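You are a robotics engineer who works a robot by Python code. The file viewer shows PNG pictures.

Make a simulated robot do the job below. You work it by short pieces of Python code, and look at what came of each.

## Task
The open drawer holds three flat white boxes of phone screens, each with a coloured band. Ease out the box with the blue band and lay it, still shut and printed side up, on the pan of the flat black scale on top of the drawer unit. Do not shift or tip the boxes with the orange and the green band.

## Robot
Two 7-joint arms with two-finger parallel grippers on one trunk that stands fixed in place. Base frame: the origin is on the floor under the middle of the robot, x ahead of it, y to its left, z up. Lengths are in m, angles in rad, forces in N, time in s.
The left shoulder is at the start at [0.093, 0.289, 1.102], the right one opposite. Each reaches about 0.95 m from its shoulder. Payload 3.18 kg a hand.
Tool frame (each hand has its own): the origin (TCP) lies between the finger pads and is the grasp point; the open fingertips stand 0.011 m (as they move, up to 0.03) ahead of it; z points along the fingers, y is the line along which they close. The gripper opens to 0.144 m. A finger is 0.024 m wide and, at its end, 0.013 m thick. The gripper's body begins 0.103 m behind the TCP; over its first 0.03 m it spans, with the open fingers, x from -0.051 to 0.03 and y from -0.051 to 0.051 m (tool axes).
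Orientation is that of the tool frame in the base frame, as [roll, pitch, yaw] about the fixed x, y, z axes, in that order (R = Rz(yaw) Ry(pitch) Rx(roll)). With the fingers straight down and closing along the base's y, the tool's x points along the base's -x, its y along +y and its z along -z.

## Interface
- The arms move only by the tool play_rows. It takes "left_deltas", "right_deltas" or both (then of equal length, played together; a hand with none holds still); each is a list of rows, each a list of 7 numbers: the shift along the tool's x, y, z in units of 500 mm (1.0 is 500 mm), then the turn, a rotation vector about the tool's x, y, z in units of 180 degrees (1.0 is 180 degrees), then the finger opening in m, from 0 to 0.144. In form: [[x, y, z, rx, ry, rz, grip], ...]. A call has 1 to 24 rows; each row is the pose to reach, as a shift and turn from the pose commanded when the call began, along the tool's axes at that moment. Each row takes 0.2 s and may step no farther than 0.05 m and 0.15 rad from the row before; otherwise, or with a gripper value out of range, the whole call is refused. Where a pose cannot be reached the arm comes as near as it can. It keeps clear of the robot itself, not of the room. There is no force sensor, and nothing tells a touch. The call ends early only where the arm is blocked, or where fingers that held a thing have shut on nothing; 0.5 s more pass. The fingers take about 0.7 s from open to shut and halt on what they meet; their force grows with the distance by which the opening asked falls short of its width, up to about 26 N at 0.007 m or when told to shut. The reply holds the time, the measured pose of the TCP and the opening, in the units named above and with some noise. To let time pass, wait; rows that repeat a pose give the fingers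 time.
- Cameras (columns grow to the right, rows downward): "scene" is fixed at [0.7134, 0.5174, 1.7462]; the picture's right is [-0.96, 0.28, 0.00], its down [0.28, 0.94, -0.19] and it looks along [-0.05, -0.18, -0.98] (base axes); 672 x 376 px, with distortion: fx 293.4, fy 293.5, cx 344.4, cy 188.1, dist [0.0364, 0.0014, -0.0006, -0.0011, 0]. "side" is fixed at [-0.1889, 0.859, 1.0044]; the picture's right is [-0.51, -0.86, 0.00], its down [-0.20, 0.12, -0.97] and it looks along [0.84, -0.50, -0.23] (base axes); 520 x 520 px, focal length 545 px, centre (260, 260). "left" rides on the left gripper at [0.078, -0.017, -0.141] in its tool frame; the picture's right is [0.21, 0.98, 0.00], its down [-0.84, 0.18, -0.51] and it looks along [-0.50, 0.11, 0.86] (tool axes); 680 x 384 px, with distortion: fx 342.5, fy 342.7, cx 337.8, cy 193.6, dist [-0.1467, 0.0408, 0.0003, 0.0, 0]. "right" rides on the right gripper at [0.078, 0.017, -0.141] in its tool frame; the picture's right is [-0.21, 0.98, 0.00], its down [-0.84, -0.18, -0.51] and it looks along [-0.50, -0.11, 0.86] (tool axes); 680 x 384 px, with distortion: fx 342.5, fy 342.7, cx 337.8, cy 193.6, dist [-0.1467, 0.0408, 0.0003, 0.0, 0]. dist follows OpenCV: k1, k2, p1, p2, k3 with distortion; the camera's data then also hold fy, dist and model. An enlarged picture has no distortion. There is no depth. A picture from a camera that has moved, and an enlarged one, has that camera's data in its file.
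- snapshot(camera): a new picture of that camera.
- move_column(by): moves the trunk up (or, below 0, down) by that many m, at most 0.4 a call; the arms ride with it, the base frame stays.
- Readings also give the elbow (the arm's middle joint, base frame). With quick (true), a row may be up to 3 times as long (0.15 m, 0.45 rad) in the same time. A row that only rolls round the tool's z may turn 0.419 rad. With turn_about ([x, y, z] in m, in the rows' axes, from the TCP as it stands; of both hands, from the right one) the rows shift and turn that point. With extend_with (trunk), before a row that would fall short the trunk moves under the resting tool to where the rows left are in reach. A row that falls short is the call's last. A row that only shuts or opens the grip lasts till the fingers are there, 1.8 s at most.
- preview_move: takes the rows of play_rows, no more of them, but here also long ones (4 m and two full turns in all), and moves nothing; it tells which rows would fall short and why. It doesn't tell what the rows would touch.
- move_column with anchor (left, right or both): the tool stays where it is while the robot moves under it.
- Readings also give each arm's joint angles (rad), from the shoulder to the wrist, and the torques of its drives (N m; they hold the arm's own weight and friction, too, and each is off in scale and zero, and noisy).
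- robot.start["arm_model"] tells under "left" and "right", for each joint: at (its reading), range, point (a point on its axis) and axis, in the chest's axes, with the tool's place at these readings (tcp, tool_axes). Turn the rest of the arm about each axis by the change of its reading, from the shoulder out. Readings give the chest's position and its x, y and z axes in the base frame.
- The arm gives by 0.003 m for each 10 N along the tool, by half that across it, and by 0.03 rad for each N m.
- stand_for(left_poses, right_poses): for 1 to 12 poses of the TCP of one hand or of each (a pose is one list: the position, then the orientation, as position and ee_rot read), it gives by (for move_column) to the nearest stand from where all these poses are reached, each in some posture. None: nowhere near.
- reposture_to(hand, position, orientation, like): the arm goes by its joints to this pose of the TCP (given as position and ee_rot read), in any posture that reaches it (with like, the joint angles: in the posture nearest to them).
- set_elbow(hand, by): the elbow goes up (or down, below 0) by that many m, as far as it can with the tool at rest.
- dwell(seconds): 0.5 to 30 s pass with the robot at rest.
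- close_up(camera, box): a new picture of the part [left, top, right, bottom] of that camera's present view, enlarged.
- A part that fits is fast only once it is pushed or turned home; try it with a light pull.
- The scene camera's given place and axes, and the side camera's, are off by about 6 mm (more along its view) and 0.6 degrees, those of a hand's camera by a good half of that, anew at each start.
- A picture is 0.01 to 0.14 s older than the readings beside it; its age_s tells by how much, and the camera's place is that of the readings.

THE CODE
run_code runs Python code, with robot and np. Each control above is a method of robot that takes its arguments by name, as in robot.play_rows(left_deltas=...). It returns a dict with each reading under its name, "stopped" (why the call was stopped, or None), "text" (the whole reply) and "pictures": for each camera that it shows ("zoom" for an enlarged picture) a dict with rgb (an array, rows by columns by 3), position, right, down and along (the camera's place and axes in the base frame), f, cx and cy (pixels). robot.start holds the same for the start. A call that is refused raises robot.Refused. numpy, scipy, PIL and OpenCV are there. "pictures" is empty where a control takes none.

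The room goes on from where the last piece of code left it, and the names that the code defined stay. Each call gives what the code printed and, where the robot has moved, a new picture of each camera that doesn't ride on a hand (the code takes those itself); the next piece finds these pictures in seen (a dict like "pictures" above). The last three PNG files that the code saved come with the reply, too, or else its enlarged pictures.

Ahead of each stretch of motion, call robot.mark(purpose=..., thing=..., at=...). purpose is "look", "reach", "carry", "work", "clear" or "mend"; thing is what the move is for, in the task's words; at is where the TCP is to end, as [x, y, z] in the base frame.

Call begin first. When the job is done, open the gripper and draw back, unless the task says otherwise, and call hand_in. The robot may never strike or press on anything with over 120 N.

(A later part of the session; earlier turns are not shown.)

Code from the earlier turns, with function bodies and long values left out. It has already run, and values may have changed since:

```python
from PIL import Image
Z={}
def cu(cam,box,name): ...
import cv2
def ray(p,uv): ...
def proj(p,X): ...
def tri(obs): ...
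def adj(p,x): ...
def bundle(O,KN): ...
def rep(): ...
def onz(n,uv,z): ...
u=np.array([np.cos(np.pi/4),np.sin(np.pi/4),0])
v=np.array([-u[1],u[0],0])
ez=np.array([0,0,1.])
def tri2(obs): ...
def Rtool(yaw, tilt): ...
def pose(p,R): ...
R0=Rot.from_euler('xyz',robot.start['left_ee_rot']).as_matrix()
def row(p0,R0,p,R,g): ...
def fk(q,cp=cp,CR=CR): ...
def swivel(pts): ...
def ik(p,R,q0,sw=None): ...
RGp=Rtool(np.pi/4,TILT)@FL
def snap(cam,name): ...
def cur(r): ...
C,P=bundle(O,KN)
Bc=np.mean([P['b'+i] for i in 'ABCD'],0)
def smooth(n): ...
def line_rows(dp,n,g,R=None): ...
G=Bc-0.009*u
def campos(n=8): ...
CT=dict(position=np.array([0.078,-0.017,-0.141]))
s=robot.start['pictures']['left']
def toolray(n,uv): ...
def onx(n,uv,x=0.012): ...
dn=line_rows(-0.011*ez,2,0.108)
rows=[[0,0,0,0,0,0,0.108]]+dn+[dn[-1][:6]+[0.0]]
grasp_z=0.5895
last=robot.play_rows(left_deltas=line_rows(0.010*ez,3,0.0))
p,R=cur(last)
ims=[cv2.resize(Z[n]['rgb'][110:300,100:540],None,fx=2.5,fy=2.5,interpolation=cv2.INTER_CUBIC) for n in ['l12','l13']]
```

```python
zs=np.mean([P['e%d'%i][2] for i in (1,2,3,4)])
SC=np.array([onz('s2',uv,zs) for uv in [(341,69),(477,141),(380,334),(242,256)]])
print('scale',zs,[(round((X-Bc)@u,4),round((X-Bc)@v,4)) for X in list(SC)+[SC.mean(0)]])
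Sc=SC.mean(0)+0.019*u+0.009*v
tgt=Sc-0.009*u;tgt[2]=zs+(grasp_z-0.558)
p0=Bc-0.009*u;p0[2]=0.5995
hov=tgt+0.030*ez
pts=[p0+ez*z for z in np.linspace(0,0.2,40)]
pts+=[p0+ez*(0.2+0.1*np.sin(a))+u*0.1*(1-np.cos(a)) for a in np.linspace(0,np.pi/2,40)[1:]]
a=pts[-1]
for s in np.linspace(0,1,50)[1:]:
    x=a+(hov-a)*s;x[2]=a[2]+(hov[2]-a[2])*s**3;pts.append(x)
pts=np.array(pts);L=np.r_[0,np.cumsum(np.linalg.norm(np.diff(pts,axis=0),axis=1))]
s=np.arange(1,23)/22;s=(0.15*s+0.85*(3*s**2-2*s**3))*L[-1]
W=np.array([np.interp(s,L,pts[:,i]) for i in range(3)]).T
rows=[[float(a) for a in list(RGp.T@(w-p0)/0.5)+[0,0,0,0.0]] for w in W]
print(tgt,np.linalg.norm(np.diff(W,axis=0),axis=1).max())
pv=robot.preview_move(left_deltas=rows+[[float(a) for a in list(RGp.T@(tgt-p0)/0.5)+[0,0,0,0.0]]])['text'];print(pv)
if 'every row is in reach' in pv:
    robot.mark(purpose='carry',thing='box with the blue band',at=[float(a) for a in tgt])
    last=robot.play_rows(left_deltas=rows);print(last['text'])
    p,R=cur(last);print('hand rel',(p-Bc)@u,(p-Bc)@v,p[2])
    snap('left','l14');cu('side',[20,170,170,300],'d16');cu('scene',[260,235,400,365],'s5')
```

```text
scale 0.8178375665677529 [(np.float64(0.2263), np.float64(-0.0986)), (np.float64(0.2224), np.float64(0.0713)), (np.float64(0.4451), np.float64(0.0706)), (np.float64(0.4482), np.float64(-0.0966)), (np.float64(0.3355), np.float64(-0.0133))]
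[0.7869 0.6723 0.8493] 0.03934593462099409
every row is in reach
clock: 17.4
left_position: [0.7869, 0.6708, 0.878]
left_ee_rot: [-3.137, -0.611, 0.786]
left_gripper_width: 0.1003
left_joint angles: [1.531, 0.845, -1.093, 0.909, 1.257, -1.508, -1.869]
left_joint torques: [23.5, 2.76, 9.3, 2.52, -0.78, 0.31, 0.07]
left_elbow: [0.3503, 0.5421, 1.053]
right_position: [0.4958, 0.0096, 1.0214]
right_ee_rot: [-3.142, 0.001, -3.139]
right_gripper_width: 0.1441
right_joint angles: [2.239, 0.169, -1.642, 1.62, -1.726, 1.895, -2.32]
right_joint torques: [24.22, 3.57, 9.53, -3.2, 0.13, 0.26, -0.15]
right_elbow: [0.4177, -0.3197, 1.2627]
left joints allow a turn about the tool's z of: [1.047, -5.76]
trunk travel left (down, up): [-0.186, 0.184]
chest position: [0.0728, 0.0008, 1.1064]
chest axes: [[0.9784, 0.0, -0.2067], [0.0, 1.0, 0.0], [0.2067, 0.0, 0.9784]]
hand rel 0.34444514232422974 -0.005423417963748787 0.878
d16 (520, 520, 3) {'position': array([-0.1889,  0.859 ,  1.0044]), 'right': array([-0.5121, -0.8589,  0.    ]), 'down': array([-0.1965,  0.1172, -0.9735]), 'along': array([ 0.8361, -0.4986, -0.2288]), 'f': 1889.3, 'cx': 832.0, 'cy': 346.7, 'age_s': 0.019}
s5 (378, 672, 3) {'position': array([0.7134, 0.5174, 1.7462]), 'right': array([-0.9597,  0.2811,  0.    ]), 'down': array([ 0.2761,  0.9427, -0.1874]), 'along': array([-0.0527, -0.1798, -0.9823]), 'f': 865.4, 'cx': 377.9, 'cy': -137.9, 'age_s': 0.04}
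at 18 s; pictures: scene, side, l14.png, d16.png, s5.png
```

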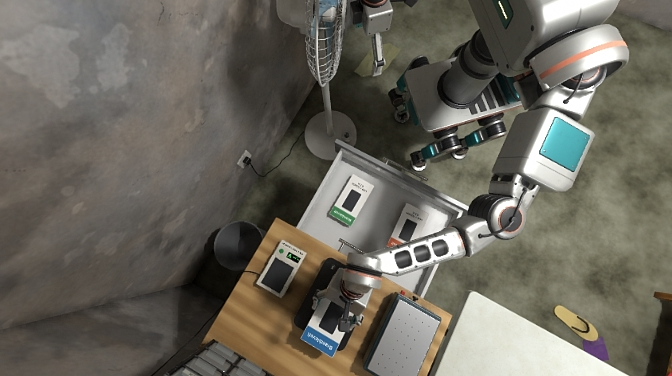

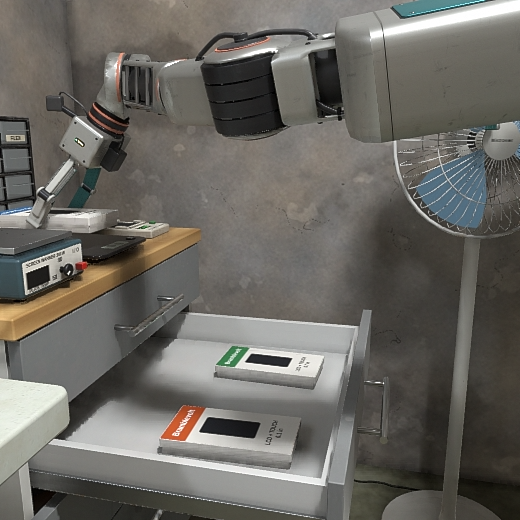

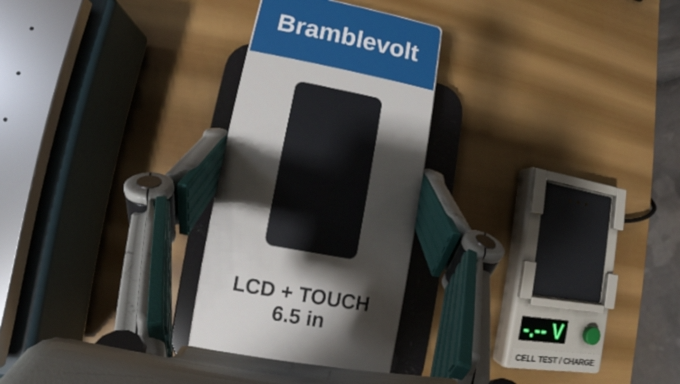

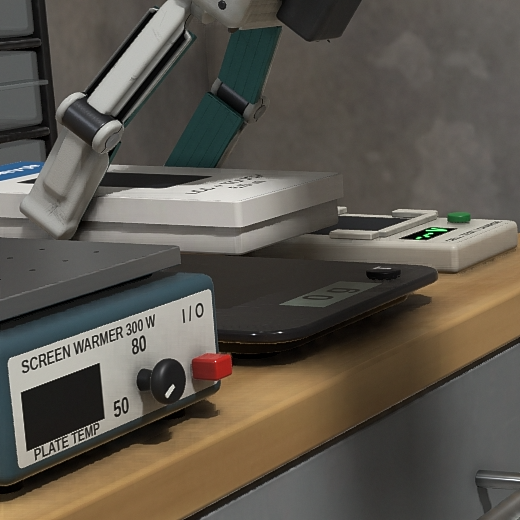

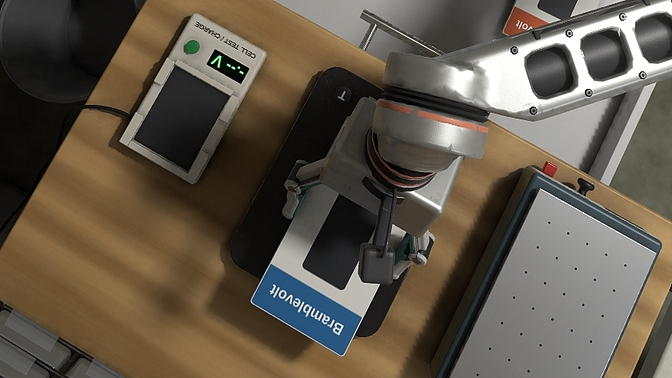

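```python
def uvz(X): return np.array([(X-Bc)@u,(X-Bc)@v,X[2]])
zt=p[2]-(grasp_z-0.583)
print('box C,D scene',uvz(onz('s5',(343,357),zt)),uvz(onz('s5',(250,302),zt)),' D hand',uvz(onz('l14',(443,25),zt)))
print('scale edges',[uvz(onz('l14',x,zs-0.002)) for x in [(222,75),(176,320),(462,115),(430,335),(445,83),(243,46)]])
print('green button',uvz(tri2(dict(l14=(592,334),s5=(191,47),d16=(459,214)))[0]),tri2(dict(l14=(592,334),s5=(191,47),d16=(459,214)))[1])
qd=adj(Z['d16'],C['d']);bc=p+0.009*u;bc[2]=zt
for sv in (1,-1): print(proj(qd,bc-0.095*u+sv*0.05*v),proj(qd,bc-0.092*u+sv*0.047*v-0.025*ez))
print('T',uvz(P['T']),'radius',np.linalg.norm(onz('s2',(365,101),0.821)-onz('s2',(347,101),0.821))/2,'near box corner',uvz(bc-0.095*u-0.05*v))
```

```text
box C,D scene [0.4504 0.0468 0.8715] [ 0.4506 -0.0522  0.8715]  D hand [ 0.4506 -0.0526  0.8715]
scale edges [array([0.4153, 0.0732, 0.8158]), array([0.2535, 0.0706, 0.8158]), array([ 0.4239, -0.0956,  0.8158]), array([ 0.268 , -0.0965,  0.8158]), array([ 0.4446, -0.0797,  0.8158]), array([0.4385, 0.0642, 0.8158])]
green button [ 0.2815 -0.2285  0.8221] [0.0012 0.001  0.0011]
[244.1988 202.9043] [245.7547 254.8478]
[349.3235 173.8381] [344.0671 222.8714]
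T [ 0.2491 -0.0669  0.8209] radius 0.01000389773325752 near box corner [ 0.2584 -0.0554  0.8715]
at 18 s; pictures: none, as the robot has not moved
```

```python
dp=-0.0295*ez-0.002*u+0.0015*v
rows=[[float(a) for a in list(RGp.T@(dp*s)/0.5)+[0,0,0,0.0]] for s in (0.25,0.55,0.78,0.92,1.0)]
last=robot.play_rows(left_deltas=rows)
p,R=cur(last);print(last['stopped'],uvz(p),last['left_ee_rot'],last['left_gripper_width'],last['left_joint torques'])
snap('left','l15');cu('side',[65,195,155,285],'d17')
```

```text
None [ 0.3438 -0.0029  0.85  ] [-3.137, -0.611, 0.786] 0.1003 [23.14, 4.79, 9.87, 2.75, -0.71, 0.25, 0.05]
d17 (520, 520, 3) {'position': array([-0.1889,  0.859 ,  1.0044]), 'right': array([-0.5121, -0.8589,  0.    ]), 'down': array([-0.1965,  0.1172, -0.9735]), 'along': array([ 0.8361, -0.4986, -0.2288]), 'f': 3148.9, 'cx': 1126.7, 'cy': 375.6, 'age_s': 0.028}
at 19 s; pictures: scene, side, l15.png, d17.png
```

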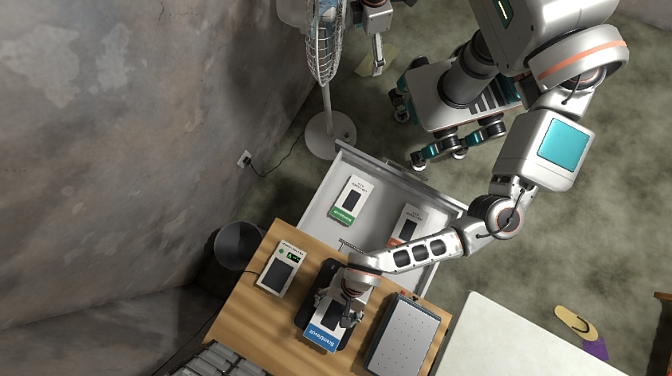

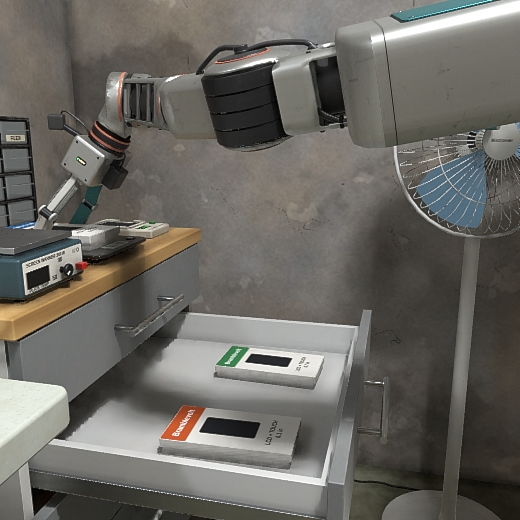

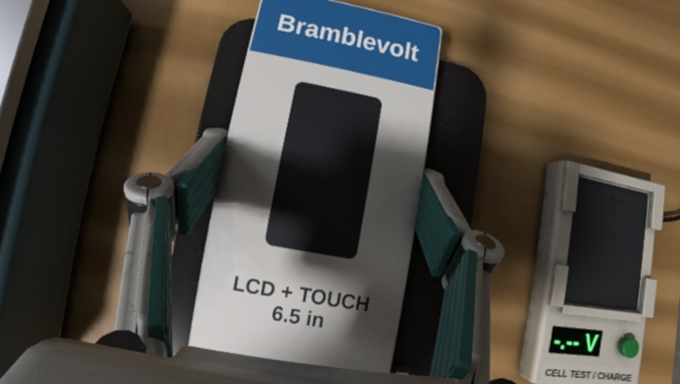

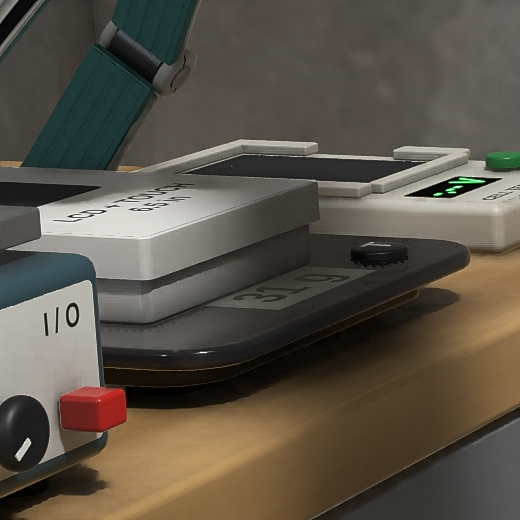

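```python
end=p-0.15*u+0.15*ez
robot.mark(purpose='clear',thing='box with the blue band',at=[float(a) for a in end])
rows=[[0,0,0,0,0,0,0.125]]
for s in smooth(7):
    d=-0.15*u*(0.5*s+0.5*s*s)+0.15*ez*(1.25*s-0.25*s*s)
    rows.append([float(a) for a in list(RGp.T@d/0.5)+[0,0,0,0.125 if s<0.4 else 0.144]])
pv=robot.preview_move(left_deltas=rows)['text'];print(pv)
last=robot.play_rows(left_deltas=rows)
p,R=cur(last);print(last['stopped'],uvz(p),last['left_gripper_width'])
cu('scene',[250,230,400,370],'s6');cu('side',[20,170,170,300],'d18');cu('side',[140,320,340,490],'d19')
for nm,(x0,y0,x1,y1) in dict(green=(215,110,450,178),orange=(70,285,390,375)).items():
    a=cv2.cvtColor(Z['d1']['rgb'],cv2.COLOR_RGB2GRAY)[y0:y1,x0:x1].astype(np.float32);b=cv2.cvtColor(Z['d19']['rgb'],cv2.COLOR_RGB2GRAY)[y0:y1,x0:x1].astype(np.float32)
    print(nm,'shift px',cv2.phaseCorrelate(a,b,cv2.createHanningWindow(a.shape[::-1],cv2.CV_32F)))
```

```text
every row is in reach
None [ 0.1926 -0.0017  1.0013] 0.1439
s6 (378, 672, 3) {'position': array([0.7134, 0.5174, 1.7462]), 'right': array([-0.9597,  0.2811,  0.    ]), 'down': array([ 0.2761,  0.9427, -0.1874]), 'along': array([-0.0527, -0.1798, -0.9823]), 'f': 804.1, 'cx': 388.5, 'cy': -114.4, 'age_s': 0.016}
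d18 (520, 520, 3) {'position': array([-0.1889,  0.859 ,  1.0044]), 'right': array([-0.5121, -0.8589,  0.    ]), 'down': array([-0.1965,  0.1172, -0.9735]), 'along': array([ 0.8361, -0.4986, -0.2288]), 'f': 1889.3, 'cx': 832.0, 'cy': 346.7, 'age_s': 0.028}
d19 (520, 520, 3) {'position': array([-0.1889,  0.859 ,  1.0044]), 'right': array([-0.5121, -0.8589,  0.    ]), 'down': array([-0.1965,  0.1172, -0.9735]), 'along': array([ 0.8361, -0.4986, -0.2288]), 'f': 1417.0, 'cx': 312.0, 'cy': -117.0, 'age_s': 0.028}
green shift px ((0.010349915397753762, -0.013928013376997228), 0.9518541145655844)
orange shift px ((0.002637029687349468, 0.027174726009882022), 0.884281370109982)
at 21 s; pictures: scene, side, s6.png, d18.png, d19.png
```

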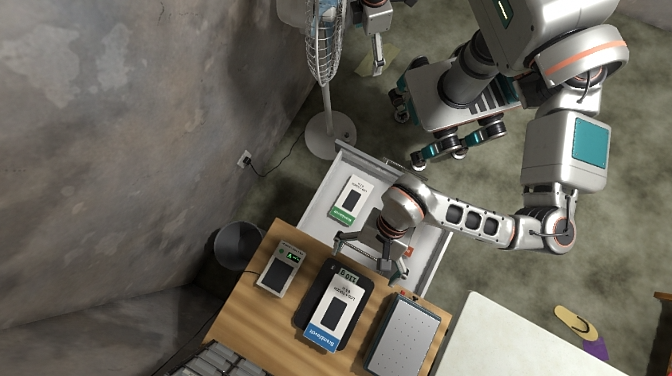

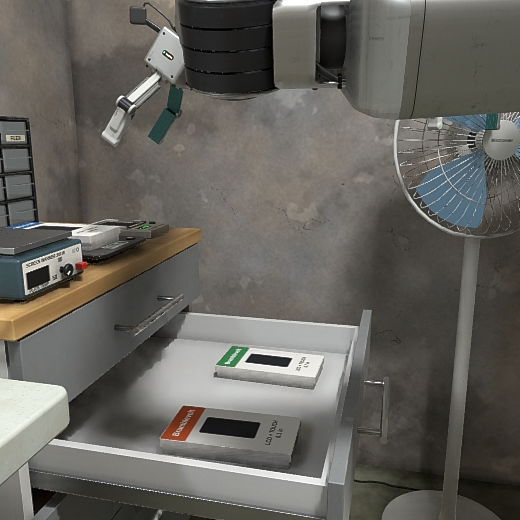

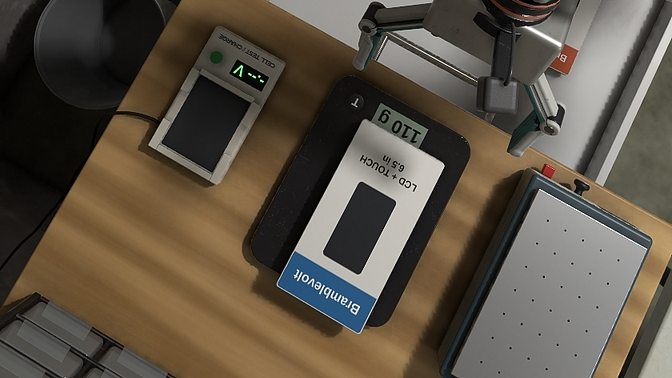

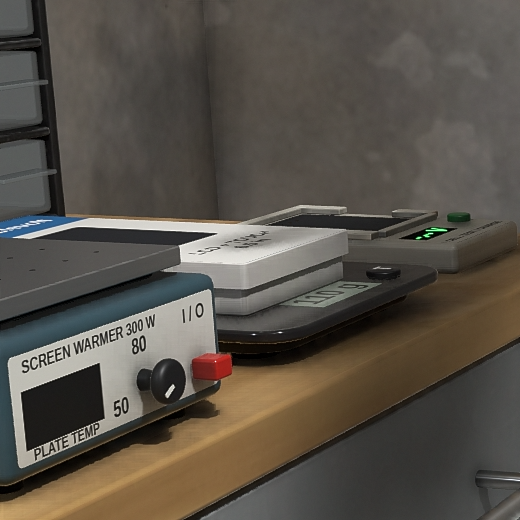

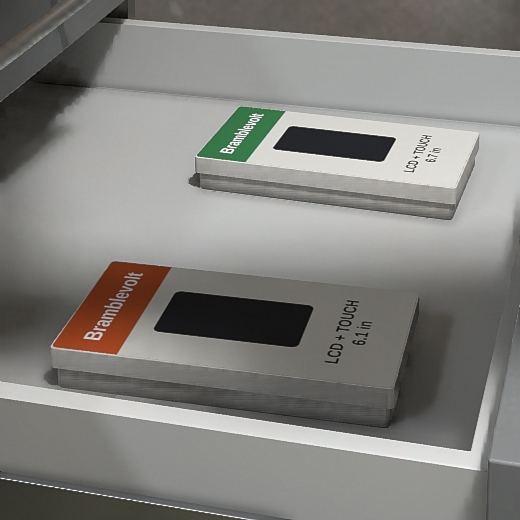

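Request:
hand_in()

```text
Handed in.
```

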